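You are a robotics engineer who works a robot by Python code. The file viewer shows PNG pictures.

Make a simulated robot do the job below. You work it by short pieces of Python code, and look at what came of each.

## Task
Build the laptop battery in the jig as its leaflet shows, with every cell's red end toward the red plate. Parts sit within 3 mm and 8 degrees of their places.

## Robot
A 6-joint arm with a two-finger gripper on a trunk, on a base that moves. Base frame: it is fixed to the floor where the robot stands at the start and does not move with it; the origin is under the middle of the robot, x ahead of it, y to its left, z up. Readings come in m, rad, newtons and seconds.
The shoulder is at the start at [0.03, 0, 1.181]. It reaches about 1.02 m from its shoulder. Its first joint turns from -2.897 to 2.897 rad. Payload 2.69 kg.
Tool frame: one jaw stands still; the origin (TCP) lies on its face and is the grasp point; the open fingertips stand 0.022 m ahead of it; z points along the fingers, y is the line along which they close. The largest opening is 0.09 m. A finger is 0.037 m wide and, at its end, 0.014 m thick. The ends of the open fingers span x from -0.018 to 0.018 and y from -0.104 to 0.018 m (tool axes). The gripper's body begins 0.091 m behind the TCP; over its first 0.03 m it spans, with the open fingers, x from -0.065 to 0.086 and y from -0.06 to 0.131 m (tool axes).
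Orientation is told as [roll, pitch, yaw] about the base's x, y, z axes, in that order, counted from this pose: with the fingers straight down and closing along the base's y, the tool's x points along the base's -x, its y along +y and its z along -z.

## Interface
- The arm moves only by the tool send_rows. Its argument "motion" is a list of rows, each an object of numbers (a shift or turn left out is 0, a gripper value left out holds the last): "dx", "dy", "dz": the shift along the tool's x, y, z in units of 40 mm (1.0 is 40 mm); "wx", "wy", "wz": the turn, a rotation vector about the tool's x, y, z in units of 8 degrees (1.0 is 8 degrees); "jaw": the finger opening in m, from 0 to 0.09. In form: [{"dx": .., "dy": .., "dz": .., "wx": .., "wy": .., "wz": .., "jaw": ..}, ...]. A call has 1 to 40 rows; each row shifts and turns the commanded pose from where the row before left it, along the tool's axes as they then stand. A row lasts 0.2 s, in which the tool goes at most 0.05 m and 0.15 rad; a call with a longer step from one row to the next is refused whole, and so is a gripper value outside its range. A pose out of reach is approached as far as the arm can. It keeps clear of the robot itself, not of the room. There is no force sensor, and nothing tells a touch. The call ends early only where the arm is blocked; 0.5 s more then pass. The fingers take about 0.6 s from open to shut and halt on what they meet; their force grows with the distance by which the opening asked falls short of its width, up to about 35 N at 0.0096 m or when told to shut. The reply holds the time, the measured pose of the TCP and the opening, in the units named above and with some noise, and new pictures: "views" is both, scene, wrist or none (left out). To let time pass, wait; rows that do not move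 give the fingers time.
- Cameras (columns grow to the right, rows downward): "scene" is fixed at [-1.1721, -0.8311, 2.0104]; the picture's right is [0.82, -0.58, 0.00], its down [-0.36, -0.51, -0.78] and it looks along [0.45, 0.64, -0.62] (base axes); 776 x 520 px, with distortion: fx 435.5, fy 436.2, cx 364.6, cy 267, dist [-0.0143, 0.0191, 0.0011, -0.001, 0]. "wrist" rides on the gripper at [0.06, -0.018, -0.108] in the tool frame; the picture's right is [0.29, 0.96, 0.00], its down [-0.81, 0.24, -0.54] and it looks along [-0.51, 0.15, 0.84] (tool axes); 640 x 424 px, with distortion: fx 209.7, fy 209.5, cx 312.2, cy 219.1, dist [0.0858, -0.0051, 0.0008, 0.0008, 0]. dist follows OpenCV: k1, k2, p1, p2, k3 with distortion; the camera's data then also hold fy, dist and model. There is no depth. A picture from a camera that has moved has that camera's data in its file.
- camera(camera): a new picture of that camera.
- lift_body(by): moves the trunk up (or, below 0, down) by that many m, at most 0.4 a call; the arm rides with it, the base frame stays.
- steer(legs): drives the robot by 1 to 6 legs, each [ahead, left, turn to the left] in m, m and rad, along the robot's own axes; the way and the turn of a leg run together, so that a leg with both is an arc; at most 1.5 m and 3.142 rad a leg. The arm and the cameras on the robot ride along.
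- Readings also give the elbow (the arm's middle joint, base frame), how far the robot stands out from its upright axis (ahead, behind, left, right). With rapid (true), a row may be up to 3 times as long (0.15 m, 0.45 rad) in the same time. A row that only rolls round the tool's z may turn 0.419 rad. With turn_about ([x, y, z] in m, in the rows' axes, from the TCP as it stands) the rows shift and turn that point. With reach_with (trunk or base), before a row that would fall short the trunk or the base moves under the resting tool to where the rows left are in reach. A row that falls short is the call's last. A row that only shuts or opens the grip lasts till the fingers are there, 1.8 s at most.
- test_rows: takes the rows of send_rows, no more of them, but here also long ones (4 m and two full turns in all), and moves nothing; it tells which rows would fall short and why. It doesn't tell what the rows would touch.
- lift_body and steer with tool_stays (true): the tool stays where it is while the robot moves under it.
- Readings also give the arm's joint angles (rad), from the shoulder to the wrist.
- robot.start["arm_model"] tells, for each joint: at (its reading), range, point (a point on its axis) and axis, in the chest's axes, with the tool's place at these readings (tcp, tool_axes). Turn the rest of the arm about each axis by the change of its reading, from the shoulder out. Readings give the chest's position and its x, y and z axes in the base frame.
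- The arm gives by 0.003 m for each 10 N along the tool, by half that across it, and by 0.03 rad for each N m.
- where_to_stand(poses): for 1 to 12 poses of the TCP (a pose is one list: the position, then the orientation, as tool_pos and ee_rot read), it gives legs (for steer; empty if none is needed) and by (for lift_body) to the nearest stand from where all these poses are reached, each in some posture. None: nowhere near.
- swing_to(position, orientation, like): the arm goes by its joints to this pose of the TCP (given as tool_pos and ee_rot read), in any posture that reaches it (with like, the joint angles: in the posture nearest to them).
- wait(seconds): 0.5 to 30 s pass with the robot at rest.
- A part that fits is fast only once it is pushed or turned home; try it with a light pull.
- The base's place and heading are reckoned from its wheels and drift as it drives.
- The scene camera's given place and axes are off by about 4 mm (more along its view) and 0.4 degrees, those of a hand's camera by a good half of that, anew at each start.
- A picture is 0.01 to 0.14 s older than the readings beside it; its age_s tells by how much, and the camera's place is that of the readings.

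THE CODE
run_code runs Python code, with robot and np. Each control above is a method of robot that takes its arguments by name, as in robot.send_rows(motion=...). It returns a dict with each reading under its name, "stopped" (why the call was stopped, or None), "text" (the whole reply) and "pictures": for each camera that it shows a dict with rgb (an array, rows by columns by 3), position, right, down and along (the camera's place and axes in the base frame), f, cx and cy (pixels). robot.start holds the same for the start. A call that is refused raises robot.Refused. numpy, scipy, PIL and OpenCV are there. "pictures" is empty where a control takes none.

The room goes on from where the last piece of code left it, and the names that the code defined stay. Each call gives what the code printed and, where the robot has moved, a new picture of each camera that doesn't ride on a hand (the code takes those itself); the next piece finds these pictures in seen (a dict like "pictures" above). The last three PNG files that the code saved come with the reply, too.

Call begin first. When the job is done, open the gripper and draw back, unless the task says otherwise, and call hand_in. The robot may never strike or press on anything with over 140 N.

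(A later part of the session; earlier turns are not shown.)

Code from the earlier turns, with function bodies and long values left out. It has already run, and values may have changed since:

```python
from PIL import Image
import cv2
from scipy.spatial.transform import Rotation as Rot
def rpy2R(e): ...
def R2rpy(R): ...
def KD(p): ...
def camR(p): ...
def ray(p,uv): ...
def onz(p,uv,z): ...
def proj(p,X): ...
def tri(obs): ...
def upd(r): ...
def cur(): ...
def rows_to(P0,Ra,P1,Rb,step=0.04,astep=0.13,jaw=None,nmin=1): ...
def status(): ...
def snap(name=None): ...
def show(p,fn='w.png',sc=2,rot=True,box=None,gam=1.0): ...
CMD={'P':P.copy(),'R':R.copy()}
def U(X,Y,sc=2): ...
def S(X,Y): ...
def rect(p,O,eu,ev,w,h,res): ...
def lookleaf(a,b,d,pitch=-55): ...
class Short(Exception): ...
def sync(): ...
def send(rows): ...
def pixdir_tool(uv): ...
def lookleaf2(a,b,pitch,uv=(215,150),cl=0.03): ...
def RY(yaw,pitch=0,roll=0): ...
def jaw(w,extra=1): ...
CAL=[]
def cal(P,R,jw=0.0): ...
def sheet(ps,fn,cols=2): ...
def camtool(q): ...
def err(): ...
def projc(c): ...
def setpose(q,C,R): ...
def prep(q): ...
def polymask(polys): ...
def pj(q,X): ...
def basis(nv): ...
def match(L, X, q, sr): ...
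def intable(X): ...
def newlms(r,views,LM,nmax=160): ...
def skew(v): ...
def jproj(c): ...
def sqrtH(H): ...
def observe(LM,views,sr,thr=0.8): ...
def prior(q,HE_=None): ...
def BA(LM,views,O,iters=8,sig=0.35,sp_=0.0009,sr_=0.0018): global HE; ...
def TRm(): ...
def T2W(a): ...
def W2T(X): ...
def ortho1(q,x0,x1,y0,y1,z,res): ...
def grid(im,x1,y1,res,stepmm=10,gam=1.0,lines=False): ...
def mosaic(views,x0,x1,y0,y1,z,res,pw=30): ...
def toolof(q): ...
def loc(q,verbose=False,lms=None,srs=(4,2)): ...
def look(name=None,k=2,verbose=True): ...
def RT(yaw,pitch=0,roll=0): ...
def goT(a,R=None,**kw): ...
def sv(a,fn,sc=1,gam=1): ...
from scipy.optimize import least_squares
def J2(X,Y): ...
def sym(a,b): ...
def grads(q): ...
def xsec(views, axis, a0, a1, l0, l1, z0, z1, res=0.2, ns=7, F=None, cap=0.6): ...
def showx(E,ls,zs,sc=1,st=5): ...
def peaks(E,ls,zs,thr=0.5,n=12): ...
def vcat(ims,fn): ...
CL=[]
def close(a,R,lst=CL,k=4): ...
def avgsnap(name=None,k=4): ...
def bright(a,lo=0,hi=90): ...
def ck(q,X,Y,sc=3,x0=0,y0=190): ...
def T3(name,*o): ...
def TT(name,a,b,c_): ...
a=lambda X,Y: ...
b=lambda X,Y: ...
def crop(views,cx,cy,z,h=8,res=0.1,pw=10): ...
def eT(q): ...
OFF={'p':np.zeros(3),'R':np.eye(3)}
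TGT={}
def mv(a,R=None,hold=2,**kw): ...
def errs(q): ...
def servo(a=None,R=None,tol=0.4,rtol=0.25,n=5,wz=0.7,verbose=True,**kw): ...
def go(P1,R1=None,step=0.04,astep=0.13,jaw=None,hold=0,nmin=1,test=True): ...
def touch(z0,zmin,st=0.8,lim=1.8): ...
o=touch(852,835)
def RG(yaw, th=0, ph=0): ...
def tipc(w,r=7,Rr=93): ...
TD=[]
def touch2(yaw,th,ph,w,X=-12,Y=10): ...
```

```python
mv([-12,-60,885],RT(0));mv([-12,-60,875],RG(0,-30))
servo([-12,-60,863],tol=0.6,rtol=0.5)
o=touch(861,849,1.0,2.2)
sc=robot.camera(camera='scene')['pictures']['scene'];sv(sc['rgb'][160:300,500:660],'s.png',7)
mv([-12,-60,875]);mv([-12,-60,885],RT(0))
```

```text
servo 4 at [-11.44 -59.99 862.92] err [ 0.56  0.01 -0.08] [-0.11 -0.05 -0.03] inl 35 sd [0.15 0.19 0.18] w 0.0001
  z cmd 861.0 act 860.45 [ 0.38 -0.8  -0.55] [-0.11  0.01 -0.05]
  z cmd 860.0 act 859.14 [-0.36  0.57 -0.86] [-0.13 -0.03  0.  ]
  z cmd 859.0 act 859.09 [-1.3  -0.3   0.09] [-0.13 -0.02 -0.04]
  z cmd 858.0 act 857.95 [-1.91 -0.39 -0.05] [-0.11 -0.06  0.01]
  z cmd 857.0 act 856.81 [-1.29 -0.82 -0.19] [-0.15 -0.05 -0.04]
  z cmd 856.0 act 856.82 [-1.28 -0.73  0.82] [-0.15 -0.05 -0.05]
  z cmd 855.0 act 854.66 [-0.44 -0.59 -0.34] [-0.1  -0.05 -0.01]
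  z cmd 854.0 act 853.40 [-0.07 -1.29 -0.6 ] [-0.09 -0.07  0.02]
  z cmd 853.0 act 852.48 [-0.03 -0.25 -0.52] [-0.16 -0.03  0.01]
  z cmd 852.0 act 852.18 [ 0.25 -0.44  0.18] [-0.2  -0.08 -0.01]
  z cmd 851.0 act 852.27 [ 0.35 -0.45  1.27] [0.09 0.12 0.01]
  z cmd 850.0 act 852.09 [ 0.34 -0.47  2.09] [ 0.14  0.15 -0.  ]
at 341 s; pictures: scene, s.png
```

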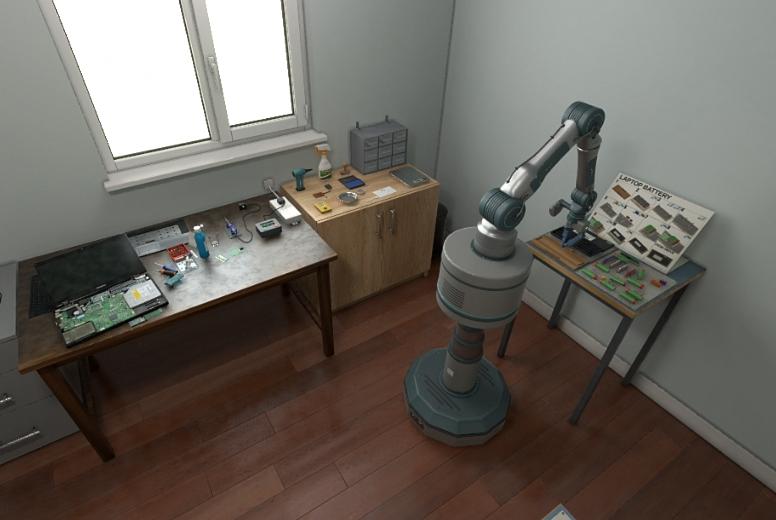

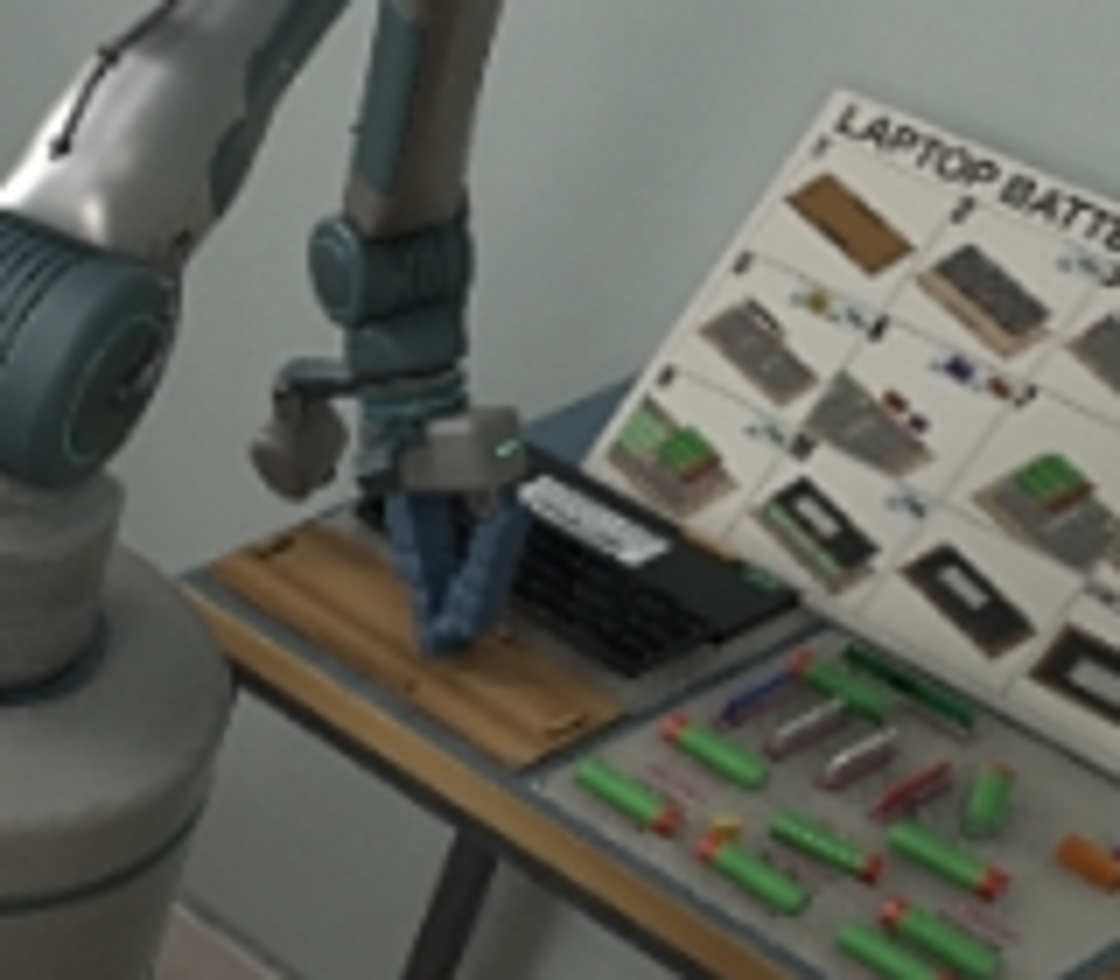

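```python
mv([-12,-40,885],RT(-90));q=servo([-12,-40,880],tol=0.6)
P0=W2T(q['P']);tot=0
for d in [-1,-1,-0.5,-0.5,-3,-5,2,1,8]:
    r=upd(robot.lift_body(by=d*1e-3));tot+=d
    q=look(None,1,False);print(d,(W2T(q['P'])-P0-[0,0,tot]).round(2),errs(q)[1].round(2),r['time'],r['chest position'],r['trunk travel left (down, up)'])
print(r['text'])
send([{'dx':0.0}]*3);q=look(None,1,False);print('zero rows',(W2T(q['P'])-P0).round(2))
```

```text
servo 3 at [-12.05 -39.47 880.05] err [-0.05  0.53  0.05] [-0.03  0.12 -0.17] inl 137 sd [0.1  0.09 0.19] w 0.0001
-1 [ 0.08 -0.05  1.02] [-0.03  0.11 -0.17] 347.9 [0.0034, -0.0002, 1.1847] [-0.253, 0.287]
-1 [0.21 0.46 0.49] [-0.03  0.11 -0.18] 348.5 [0.0034, -0.0002, 1.1847] [-0.252, 0.288]
-0.5 [0.14 0.51 0.86] [-0.03  0.11 -0.18] 348.9 [0.0034, -0.0002, 1.1847] [-0.251, 0.289]
-0.5 [-0.53  0.    0.47] [-0.03  0.13 -0.18] 349.8 [0.0038, -0.0019, 1.1813] [-0.251, 0.289]
-3 [0.27 0.21 0.98] [-0.01  0.1  -0.18] 350.6 [0.0033, -0.0012, 1.1787] [-0.248, 0.292]
-5 [ 0.06 -0.01  1.11] [-0.03  0.09 -0.18] 351.3 [0.0036, -0.0004, 1.1737] [-0.243, 0.297]
2 [0.4  0.43 0.47] [-0.05  0.09 -0.19] 351.9 [0.0037, -0.0003, 1.1738] [-0.245, 0.295]
1 [-0.03 -0.09  0.32] [-0.02  0.07 -0.17] 352.5 [0.0037, -0.0004, 1.1738] [-0.246, 0.294]
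8 [ 0.04  0.62 -0.54] [-0.02  0.15 -0.17] 353.3 [0.0034, -0.0007, 1.1828] [-0.254, 0.286]
time: 353.3
tool_pos: [0.4849, -0.0389, 0.8809]
ee_rot: [-0.001, -0.001, -1.633]
width: 0.0001
joint angles: [0.084, 0.721, 0.0, 2.098, -0.003, 0.323, 1.555]
elbow: [0.3278, -0.0242, 1.4643]
trunk travel left (down, up): [-0.254, 0.286]
robot x, y, heading: [0.0018, 0.0009, -0.0]
stands out: [0.625, 0.27, 0.27, 0.27]
chest position: [0.0034, -0.0007, 1.1828]
chest axes: [[1.0, 0.0, -0.0032], [0.0, 1.0, 0.0002], [0.0032, -0.0002, 1.0]]
zero rows [0.04 0.6  0.01]
at 354 s; pictures: scene
```

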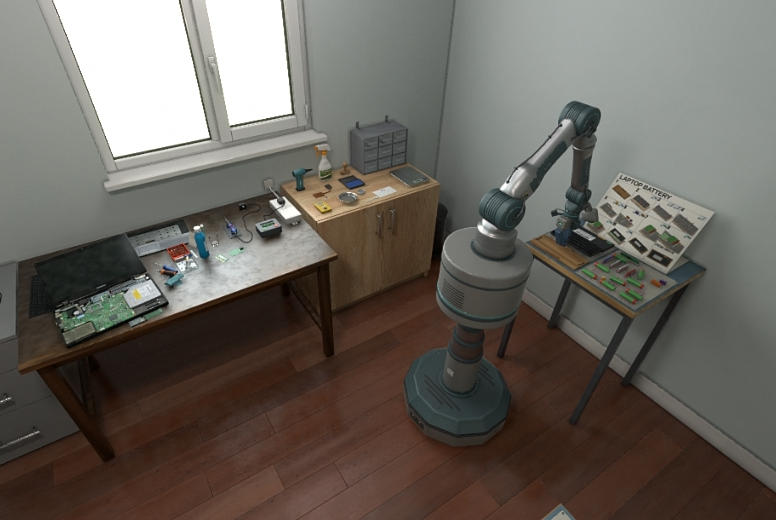

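```python
PV=[]
def close(a,R,lst=PV,k=2):
    mv(a,R);q=look(None,k,False);lst.append(q);print(len(lst)-1,q['nin'],q['sd'].round(2),W2T(q['P']).round(1),errs(q)[0].round(1));return q
mv([20,-100,900],RT(0));mv([120,-200,900],RT(0))
for a in [(150,-200,880),(170,-240,880),(165,-320,880),(200,-220,882)]: close(a,RT(0,-8))
mv([200,-300,900],RT(0))
for a in [(200,-360,880),(185,-430,880),(110,-340,880),(60,-250,880),(20,-300,880),(20,-380,880)]: close(a,RT(0,-5))
for k in range(3): sv(PV[k]['rgb'][::-1,::-1][190:,:],f'c{k}.png',3,0.8)
```

```text
0 184 [0.05 0.05 0.07] [ 149.7 -201.   879.5] [-0.3 -1.  -0.5]
1 133 [0.12 0.09 0.12] [ 170.  -240.7  877.2] [ 0.  -0.7 -2.8]
2 159 [0.11 0.07 0.08] [ 165.2 -321.2  877.7] [ 0.2 -1.2 -2.3]
3 111 [0.16 0.1  0.17] [ 198.5 -219.5  878.7] [-1.5  0.5 -3.3]
4 97 [0.14 0.08 0.11] [ 197.8 -360.2  879.8] [-2.2 -0.2 -0.2]
5 71 [0.25 0.19 0.18] [ 181.  -427.6  880.2] [-4.   2.4  0.2]
6 185 [0.12 0.1  0.09] [ 108.7 -341.5  880.3] [-1.3 -1.5  0.3]
7 166 [0.08 0.11 0.12] [  57.9 -251.7  881.4] [-2.1 -1.7  1.4]
8 101 [0.19 0.21 0.16] [  17.1 -300.7  881.1] [-2.9 -0.7  1.1]
9 77 [0.28 0.21 0.23] [  18.  -378.   881.2] [-2.   2.   1.2]
at 372 s; pictures: scene, c0.png, c1.png, c2.png
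```

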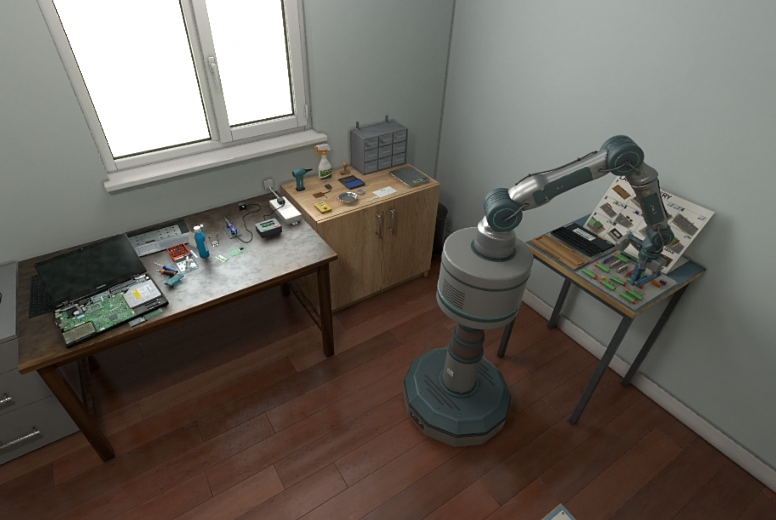

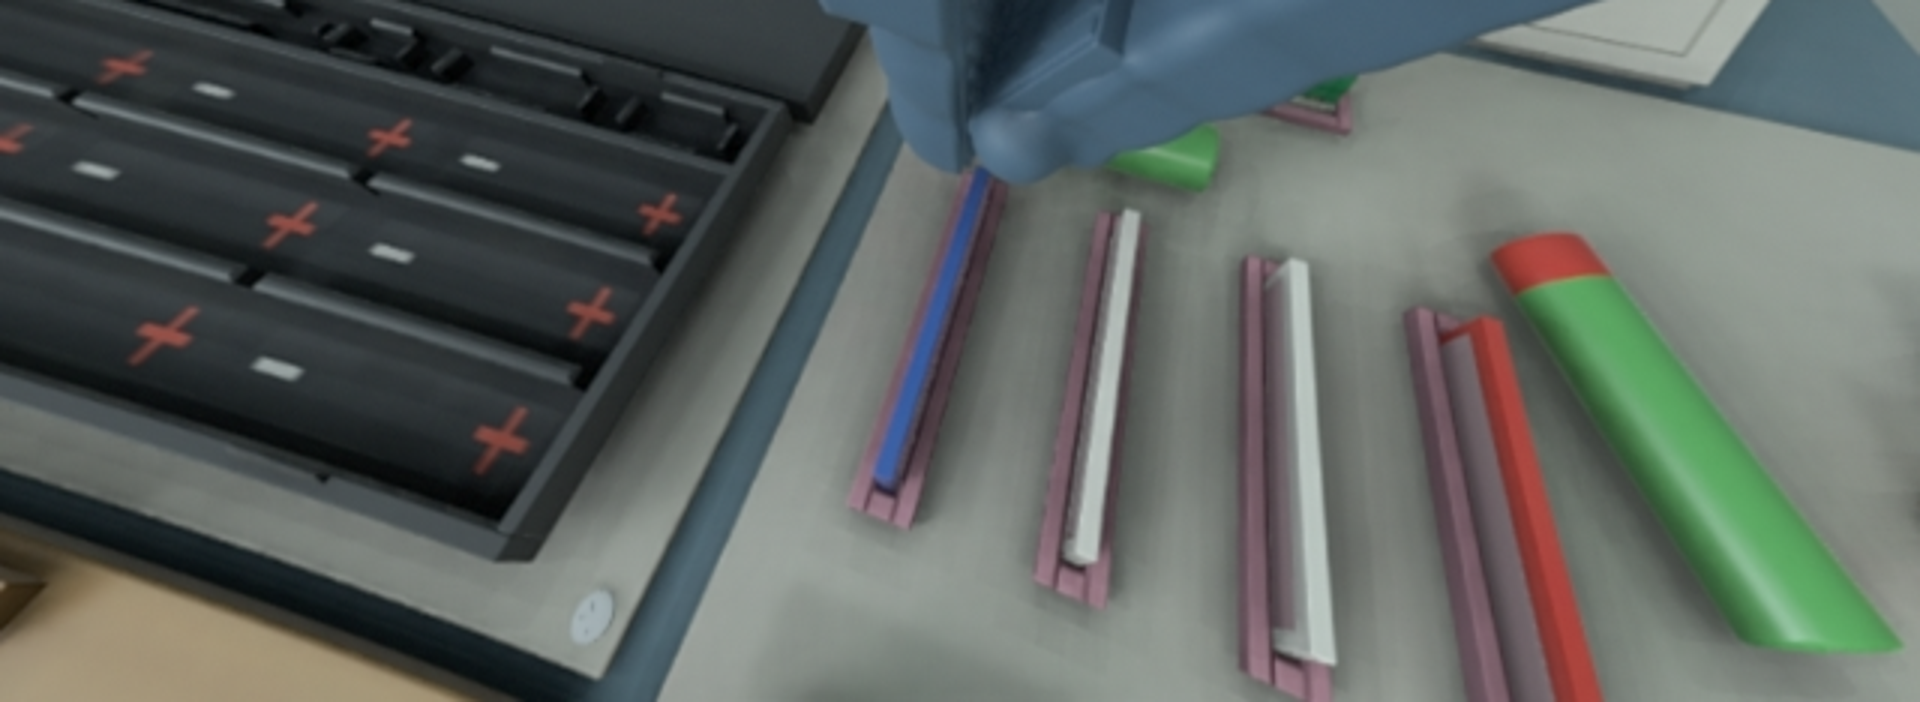

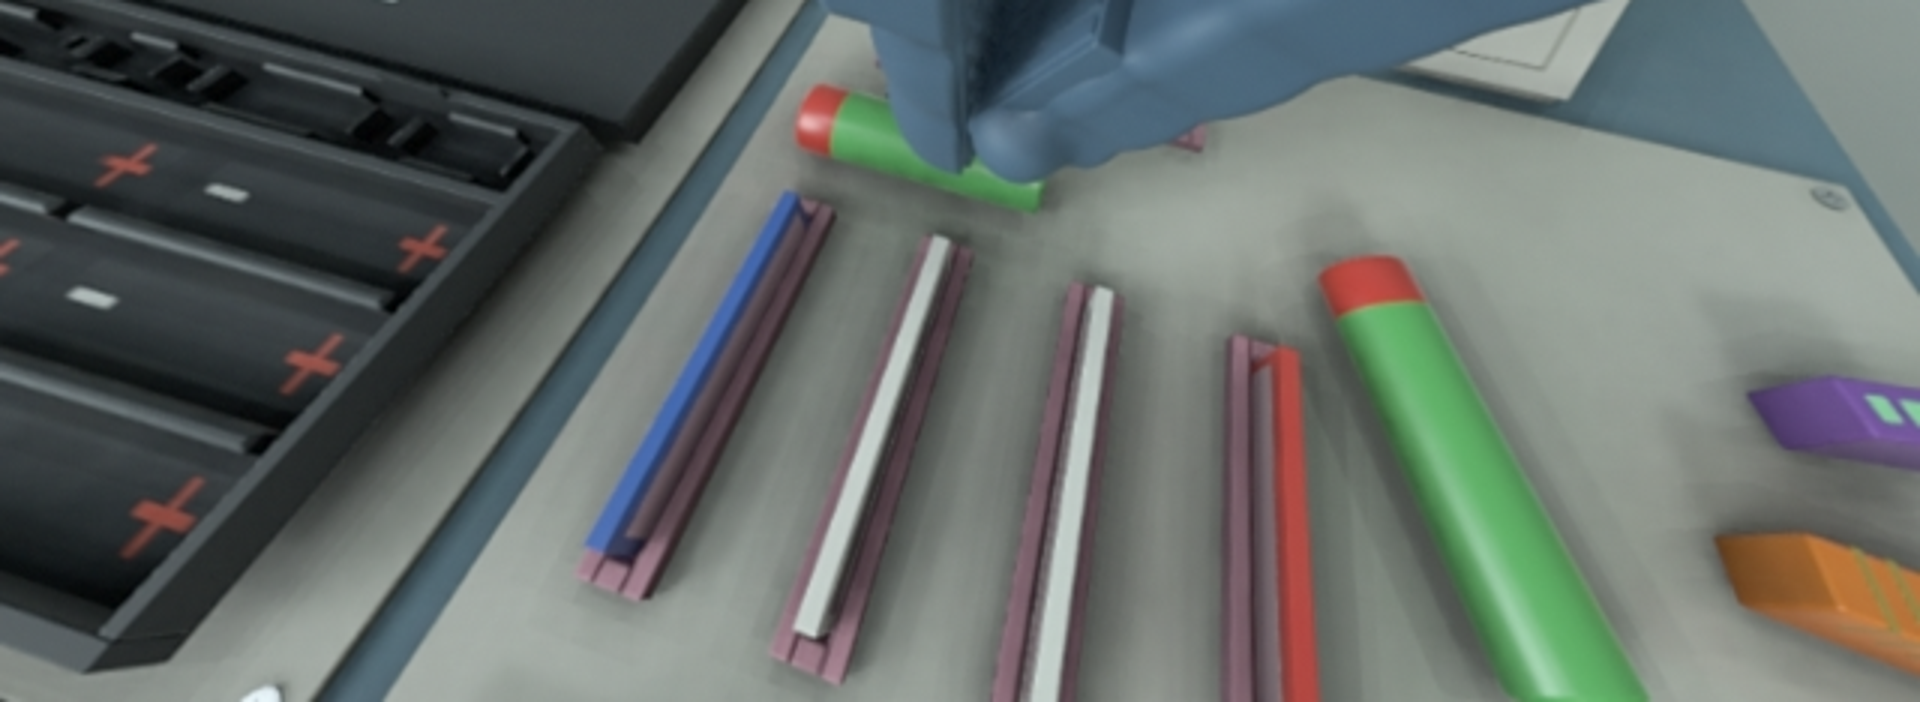

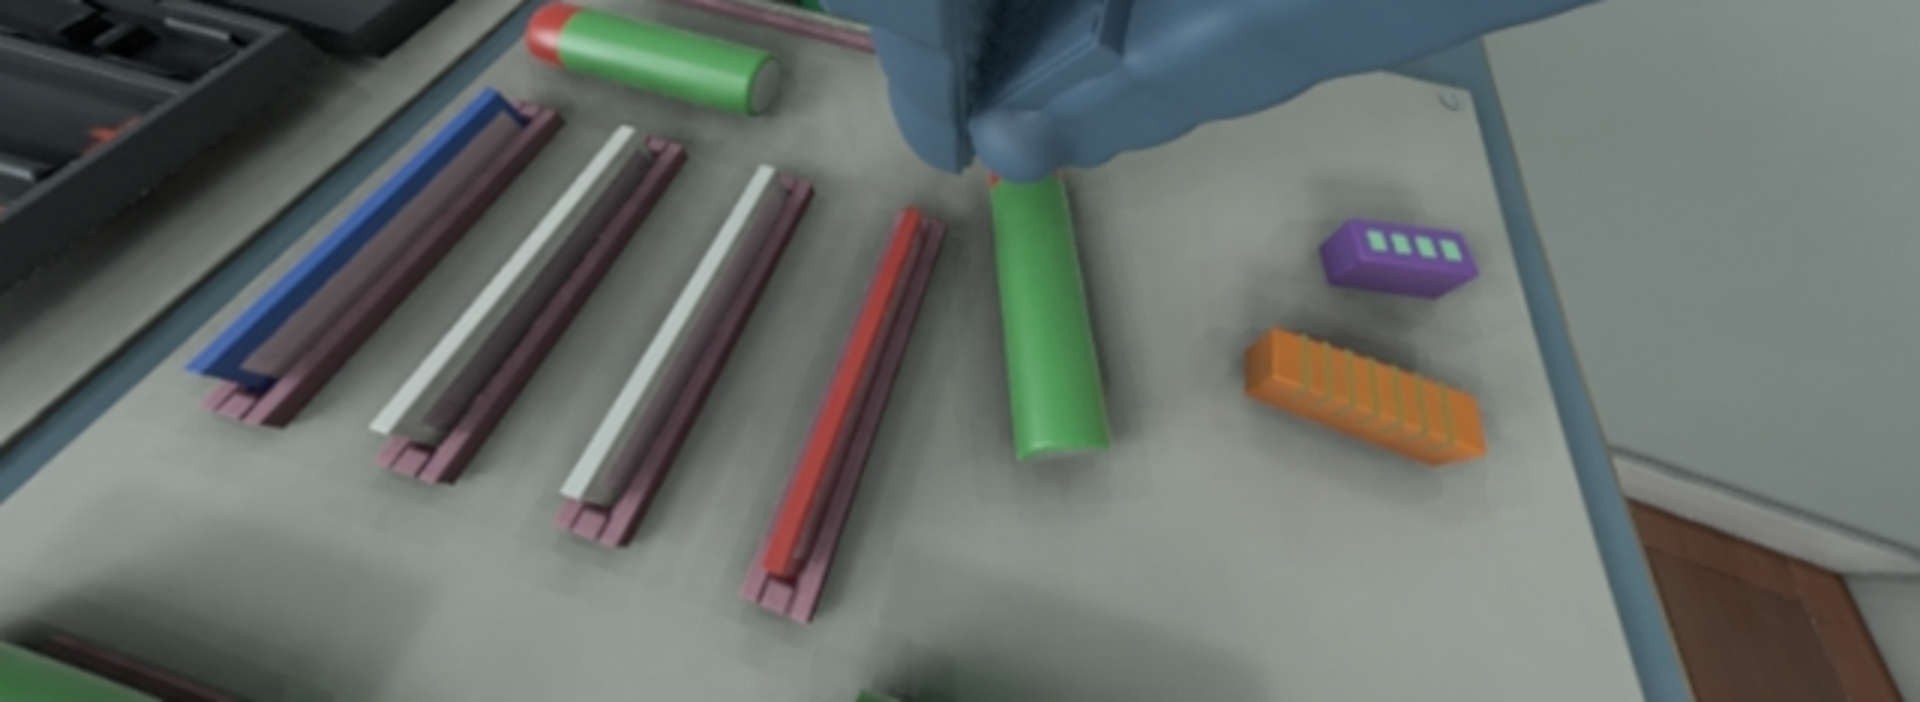

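```python
c0,c1,c2=PV[:3]
TT('blue near',(884,483),(596,549),(196,371));TT('blue far',None,(790,193),(495,91))
TT('g1 near',(1087,561),(807,634),(380,431));TT('g1 far',(1132,211),(941,236),(626,127))
TT('g2 near',(1325,661),None,(571,495));TT('g2 far',(1298,260),(1104,287),(767,167))
TT('red near',None,None,(776,573)) if 0 else None;TT('red far',(1490,319),(1287,349),(914,210))
TT('hold blue near L',(850,505),(577,574),(200,403));TT('hold g1 near L',(1035,580),(771,654),(375,461))
TT('purple FL top',None,(1832,377),(1352,220));TT('purple FL bot',None,(1748,396),(1319,249));TT('orange FL top',None,(1811,533),(1274,329));TT('orange FL bot',None,(1717,537),(1246,352))
for k,j in enumerate([3,4,8]): sv(PV[j]['rgb'][::-1,::-1][(90 if j==3 else 190):,:],f'c{k}.png',3,0.8)
```

```text
blue near [  84.1 -202.2  841.4] 1.5
blue far [ 147.1 -200.9  840. ] 0.0
g1 near [  84.1 -238.1  841.4] 0.7
g1 far [ 146.3 -237.6  842.3] 0.6
g2 near [  84.1 -274.   841.7] 0.2
g2 far [ 146.6 -273.7  841.7] 0.6
red far [ 146.6 -310.   841.2] 0.4
hold blue near L [  80.  -196.3  829.4] 0.7
hold g1 near L [  79.7 -231.7  828.3] 0.5
purple FL top [ 177.  -406.7  838.1] 0.1
purple FL bot [ 176.2 -406.1  822.5] 0.3
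orange FL top [ 146.2 -388.7  839.9] 1.1
orange FL bot [ 146.  -388.8  823.5] 1.1
at 372 s; pictures: c0.png, c1.png, c2.png
```

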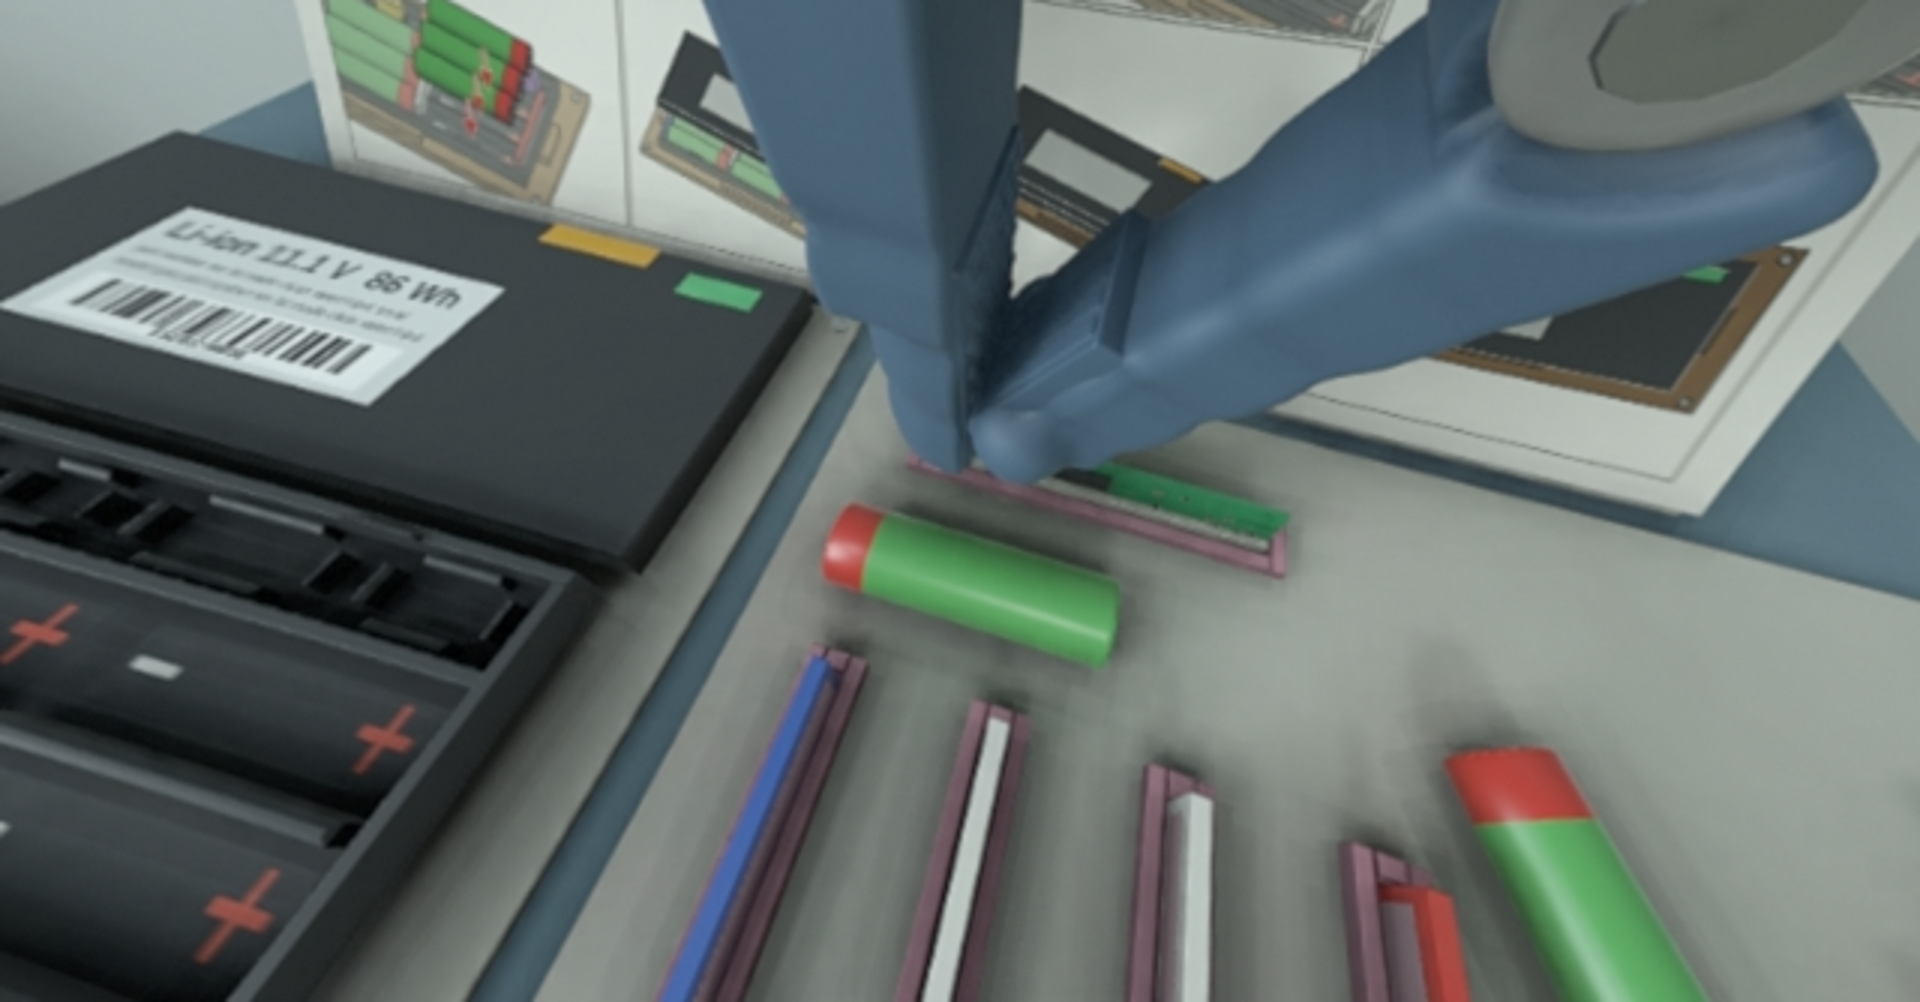

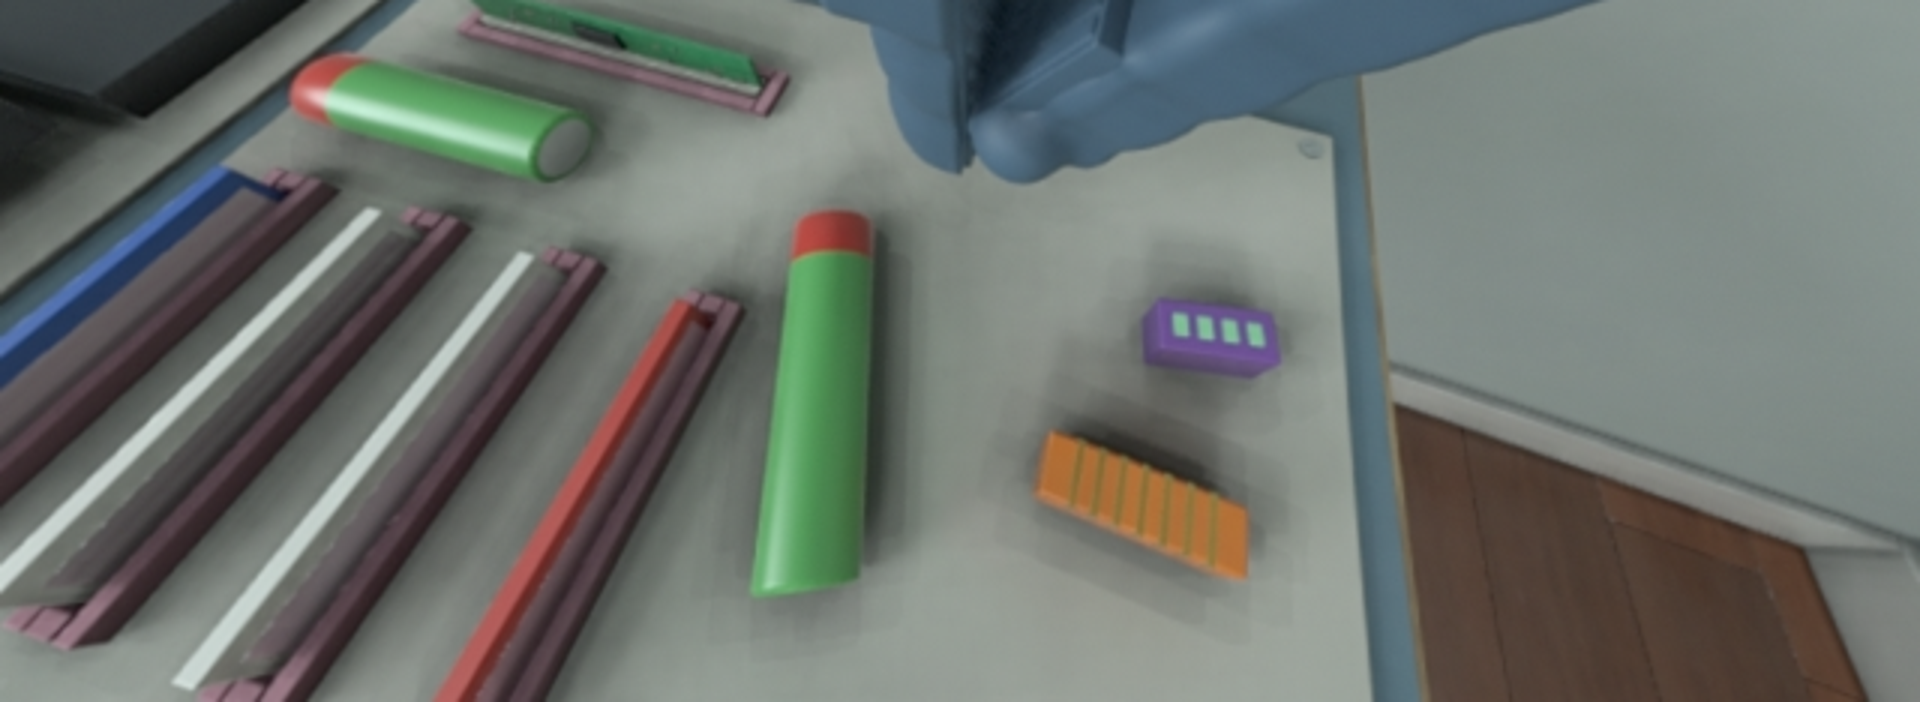

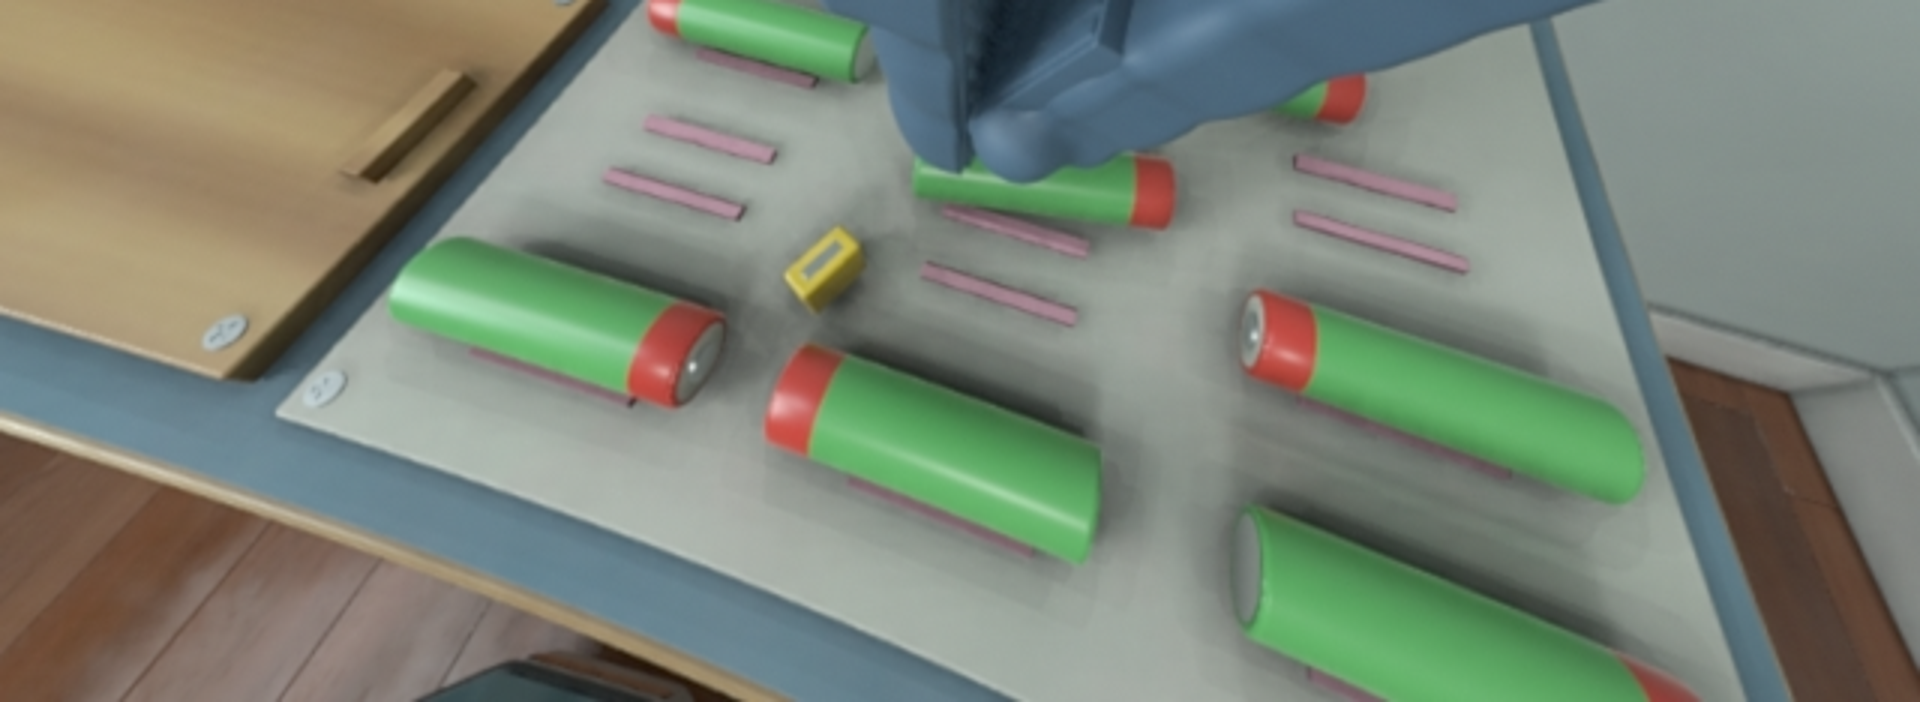

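```python
from scipy.ndimage import map_coordinates
def Rz(d): return Rot.from_euler('z',d,degrees=True).as_matrix()
def camT(q): return W2T(q['position']),TRm().T@camR(q)
def pjT(q,A):
    C,R=camT(q);return projc((np.asarray(A,float)-C)@R)
def rgbf(q): return np.asarray(q['rgb'],np.float32)
def samp(img,uv): 
    return cv2.remap(img,uv[...,0].astype(np.float32),uv[...,1].astype(np.float32),cv2.INTER_CUBIC,borderMode=cv2.BORDER_REPLICATE)
def box_edges(c,R,dims,C,which='all',trim=1.5,zmin=None,ds=2.5,fixed=None):
    # returns local unit samples (in [-1,1]^3), tangent axis, edge id for the visible edges
    out=[];h=np.array(dims)/2;cl=R.T@(C-c)
    for ax in range(3):
        b,d=[k for k in range(3) if k!=ax]
        for sb in(-1,1):
            for sd in(-1,1):
                fb=sb*cl[b]>h[b];fd=sd*cl[d]>h[d]
                if not(fb or fd): continue
                top=(ax!=2 and sd==1);bot=(ax!=2 and sd==-1)
                if which=='top' and not top: continue
                if which=='nobot' and bot: continue
                m=max(3,min(24,int((dims[ax]-2*trim)/ds)));tr=min(trim/h[ax],0.5)
                for t in np.linspace(-1+tr,1-tr,m):
                    p=np.zeros(3);p[ax]=t;p[b]=sb;p[d]=sd
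                    if zmin is not None and (p[2]+1)*h[2]<zmin: continue
                    out.append((p,ax,ax*4+(sb+1)+(sd+1)//2))
    return out
def search(q,uv,tn,rng,thr=3,img=None):
    nrm=np.c_[-tn[:,1],tn[:,0]];s=np.arange(-rng-1,rng+1.01,0.25)
    img=rgbf(q) if img is None else img
    prof=sum(samp(img,uv[:,None]+s[None,:,None]*nrm[:,None]+o*tn[:,None]) for o in(-1,0,1))/3
    if prof.ndim==2: prof=prof[...,None]
    g=np.linalg.norm(prof[:,4:]-prof[:,:-4],axis=-1);s=s[2:-2]
    lm=np.zeros_like(g,bool);lm[:,1:-1]=(g[:,1:-1]>=g[:,:-2])&(g[:,1:-1]>g[:,2:])
    sc=g*lm*np.exp(-0.5*(s/(0.7*rng))**2)
    i=np.clip(sc.argmax(1),1,len(s)-2);k=np.arange(len(g));gm=g[k,i]
    den=g[k,i-1]-2*gm+g[k,i+1];off=np.where(den<-1e-6,0.5*(g[k,i-1]-g[k,i+1])/np.minimum(den,-1e-6),0)
    ok=(sc[k,i]>0)&(gm>thr)&(uv[:,0]>3)&(uv[:,0]<636)&(uv[:,1]>3)&(uv[:,1]<420)
    ui=np.clip(uv.round().astype(int),0,[639,423]);ok&=q.get('emask',q['mask'])[ui[:,1],ui[:,0]]==0
    return uv+(s[i]+0.25*off)[:,None]*nrm,nrm,ok,gm
def fitgen(views,sampler,p0,sig,rngs=(3,2,1.5),thr=3,verbose=True,img=None):
    # sampler(p,q) -> function f(p)->(points,tangents) in table mm, with the visible set frozen
    p0=np.array(p0,float);p=p0.copy();sig=np.array(sig,float);fr=sig>0
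    for rng in rngs:
        D=[]
        for q in views:
            f=sampler(p,q)
            if f is None: continue
            A,Tn=f(p);C,R=camT(q);cc=(A-C)@R
            vis=(cc[:,2]>20)&(np.abs(cc[:,0]/cc[:,2])<1.6)&(np.abs(cc[:,1]/cc[:,2])<1.1)
            if not vis.any(): continue
            uv=pjT(q,A);uv[~vis]=-50;tn=pjT(q,A+Tn*0.1)-uv;tn/=np.linalg.norm(tn,axis=1,keepdims=True)+1e-12;tn[~vis]=[1,0]
            m,nr,ok,gm=search(q,uv,tn,rng,thr,None if img is None else img(q))
            if ok.any(): D.append((q,f,m[ok],nr[ok],ok,np.minimum(gm[ok]/(4*thr),1)))
        def res(x):
            pp=p0.copy();pp[fr]=x
            r=np.concatenate([((pjT(q,f(pp)[0][ok])-m)*nr).sum(1)*w for q,f,m,nr,ok,w in D])/0.35
            r=np.sign(r)*np.sqrt(2*np.log1p(r*r/2))
            return np.r_[r,(x-p0[fr])/sig[fr]]
        s_=least_squares(res,p[fr],diff_step=None,x_scale=1.0,max_nfev=15);p[fr]=s_.x
    sd=np.zeros(len(p));sd[fr]=np.sqrt(np.diag(np.linalg.inv(s_.jac.T@s_.jac)))
    if verbose: print('fit',p.round(2),'sd',sd.round(2),'n',len(s_.fun),'med',np.median(np.abs(s_.fun)).round(2))
    return p
def boxpose(p): # x,y,ztop,yaw,L,W,H,(rx,ry)
    R=Rz(p[3])
    if len(p)>7: R=R@Rot.from_euler('xy',p[7:9],degrees=True).as_matrix()
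    return np.array(p[:3])-R[:,2]*p[6]/2,R,np.array(p[4:7])
def boxsampler(**kw):
    def smp(p,q):
        c_,R,d=boxpose(p);E=box_edges(c_,R,d,camT(q)[0],**kw)
        if not E: return None
        Ul=np.array([e[0] for e in E]);ax=np.array([e[1] for e in E])
        def f(p):
            c_,R,d=boxpose(p);return c_+(Ul*d/2)@R.T,R.T[ax]
        return f
    return smp
def boxlines(p):
    c_,R,d=boxpose(p);L=[]
    for ax in range(3):
        b,e=[k for k in range(3) if k!=ax]
        for sb in(-1,1):
            for se in(-1,1):
                u=np.zeros((10,3));u[:,ax]=np.linspace(-1,1,10);u[:,b]=sb;u[:,e]=se;L.append(c_+(u*d/2)@R.T)
    return L
def overlay(q,lines,center=None,half=(45,45),sc=5,gam=0.8,hi=255,col=(255,255,0),pts=None):
    uv0=pjT(q,np.mean(np.concatenate(lines),0) if center is None else center)
    u0=int(round(uv0[0]))-half[0];v0=int(round(uv0[1]))-half[1]
    M=np.array([[1/sc,0,u0+0.5/sc-0.5],[0,1/sc,v0+0.5/sc-0.5]])
    a=cv2.warpAffine(rgbf(q),M,(2*half[0]*sc,2*half[1]*sc),flags=cv2.INTER_CUBIC|cv2.WARP_INVERSE_MAP)
    a=np.ascontiguousarray((255*np.clip(a/hi,0,1)**gam).astype(np.uint8))
    for i,L in enumerate(lines):
        w=(pjT(q,L)-[u0,v0]+0.5)*sc-0.5
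        if np.abs(w).max()>1e5: continue
        cv2.polylines(a,[(w*16).round().astype(np.int32)],False,col[i] if isinstance(col,list) else col,1,cv2.LINE_AA,4)
    return a[::-1,::-1]
def tile(ims,fn,cols=4):
    ims=list(ims)
    while len(ims)%cols: ims.append(np.zeros_like(ims[0]))
    Image.fromarray(np.vstack([np.hstack(ims[i:i+cols]) for i in range(0,len(ims),cols)])).save(fn)
def bestviews(views,a,k=8):
    o=[]
    for q in views:
        C,R=camT(q);cc=(np.array(a)-C)@R
        if cc[2]<20 or abs(cc[0]/cc[2])>1.5 or abs(cc[1]/cc[2])>1: continue
        u,v=projc(cc)
        if 12<u<628 and 12<v<412 and not q['mask'][int(v),int(u)]: o.append((np.linalg.norm(cc),len(o),q))
    return [x[2] for x in sorted(o)[:k]]
V=CAL+CL+PV
OB={}
ims=[]
for nm,p0 in [('purple',[175,-419.5,838.5,12,24,10,16]),('orange',[141,-406.5,838.5,0,36,10,16]),('yellow',[-18,-272,837,-25,16,8,14])]:
    p0[3]+=(90 if nm!='yellow' else 0)
    vs=bestviews(V,p0[:3],10)
    OB[nm]=fitgen(vs,boxsampler(),p0,[3,3,3,10,3,2,2],rngs=(4,3,2,1.5))
    ims+=[overlay(q,boxlines(OB[nm]),half=(40,32),sc=5) for q in vs[:4]]
tile(ims,'o.png')
```

```text
fit [ 173.75 -417.7   839.28  101.61   23.74    9.71   16.03] sd [0.03 0.03 0.06 0.13 0.06 0.04 0.1 ] n 451 med 0.56
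fit [ 141.17 -406.16  839.25   89.31   35.54    9.8    16.05] sd [0.02 0.03 0.05 0.08 0.06 0.03 0.09] n 568 med 0.64
fit [ -17.65 -271.94  837.5   -26.96   15.49    7.61   13.98] sd [0.03 0.02 0.06 0.21 0.06 0.05 0.11] n 322 med 0.67
at 372 s; pictures: o.png
```

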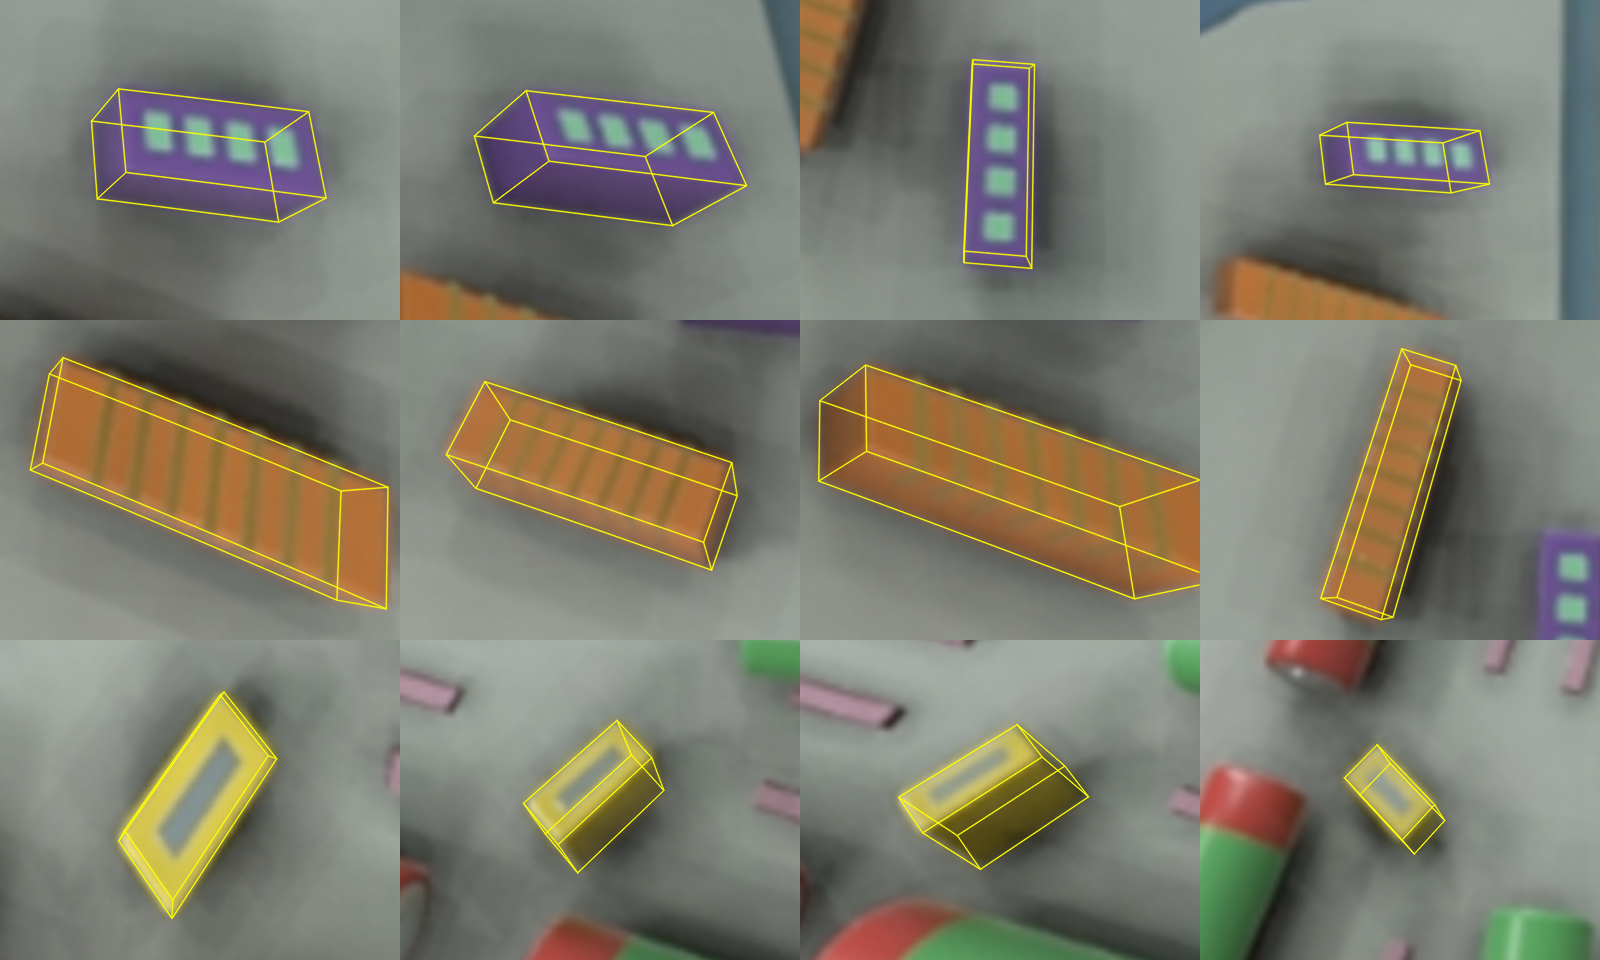

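```python
ims=[]
for nm,p0 in [('blue',[115.4,-201.7,841.3,0,62.5,3.2,18,0,0]),('g1',[115.3,-237.8,841.3,0,62.5,3.2,18,0,0]),('g2',[115.3,-273.9,841.3,0,62.5,3.2,18,0,0]),('red',[115.3,-310,841.3,0,62.5,3.2,18,0,0])]:
    vs=bestviews(V,p0[:3],12)
    OB[nm]=fitgen(vs,boxsampler(which='top',trim=0.8),p0,[2,2,2,2,2,1,0,0,1],rngs=(2,1.5,1.2))
    ims+=[overlay(q,boxlines(OB[nm]),half=(80,80),sc=3) for q in vs[:2]]
tile(ims,'o.png')
nm='lid';p0=[199.3,-39.3,834.2,90,220,86,11]
vs=bestviews(V,[220,-39,834],10)+bestviews(V,[200,-149,834],8)+bestviews(V,[200,70,834],6)+bestviews(V,[158,-39,834],8)
OB[nm]=fitgen(vs,boxsampler(which='top'),p0,[2,2,1,2,2,2,0],rngs=(2,1.5,1.2))
nm='tray';p0=[103.4,-39.3,844.5,90,220,86,12.5]
vs=bestviews(V,[60,-39,844],10)+bestviews(V,[100,-149,844],8)+bestviews(V,[100,70,844],6)+bestviews(V,[146,-39,844],8)
OB[nm]=fitgen(vs,boxsampler(which='top'),p0,[2,2,1,2,2,2,0],rngs=(1.5,1.2))
vs=bestviews(V,[205,-244,835],8)
tile([overlay(q,[np.array([[205,-244,838.],[205,-245,838]])],half=(100,70),sc=3) for q in vs[:6]],'o2.png',3)
```

```text
fit [ 115.38 -201.6   841.64   -0.15   62.31    3.37   18.      0.     -0.26] sd [0.04 0.01 0.02 0.05 0.07 0.03 0.   0.   0.07] n 542 med 0.4
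fit [ 115.27 -237.68  841.73   -0.03   62.58    3.69   18.      0.     -0.  ] sd [0.03 0.01 0.03 0.04 0.07 0.02 0.   0.   0.09] n 597 med 0.28
fit [ 115.25 -273.72  841.82   -0.03   62.57    3.65   18.      0.     -0.05] sd [0.03 0.01 0.02 0.04 0.06 0.02 0.   0.   0.08] n 621 med 0.28
fit [ 115.3  -309.69  841.95   -0.08   62.48    3.56   18.      0.     -0.07] sd [0.03 0.01 0.02 0.04 0.07 0.02 0.   0.   0.08] n 612 med 0.36
fit [198.55 -39.43 834.37  90.01 219.78  87.77  11.  ] sd [0.02 0.01 0.02 0.01 0.03 0.02 0.  ] n 1450 med 0.34
fit [103.45 -39.44 844.73  89.97 219.99  88.05  12.5 ] sd [0.01 0.01 0.02 0.01 0.02 0.02 0.  ] n 1250 med 0.45
at 372 s; pictures: o.png, o2.png
```

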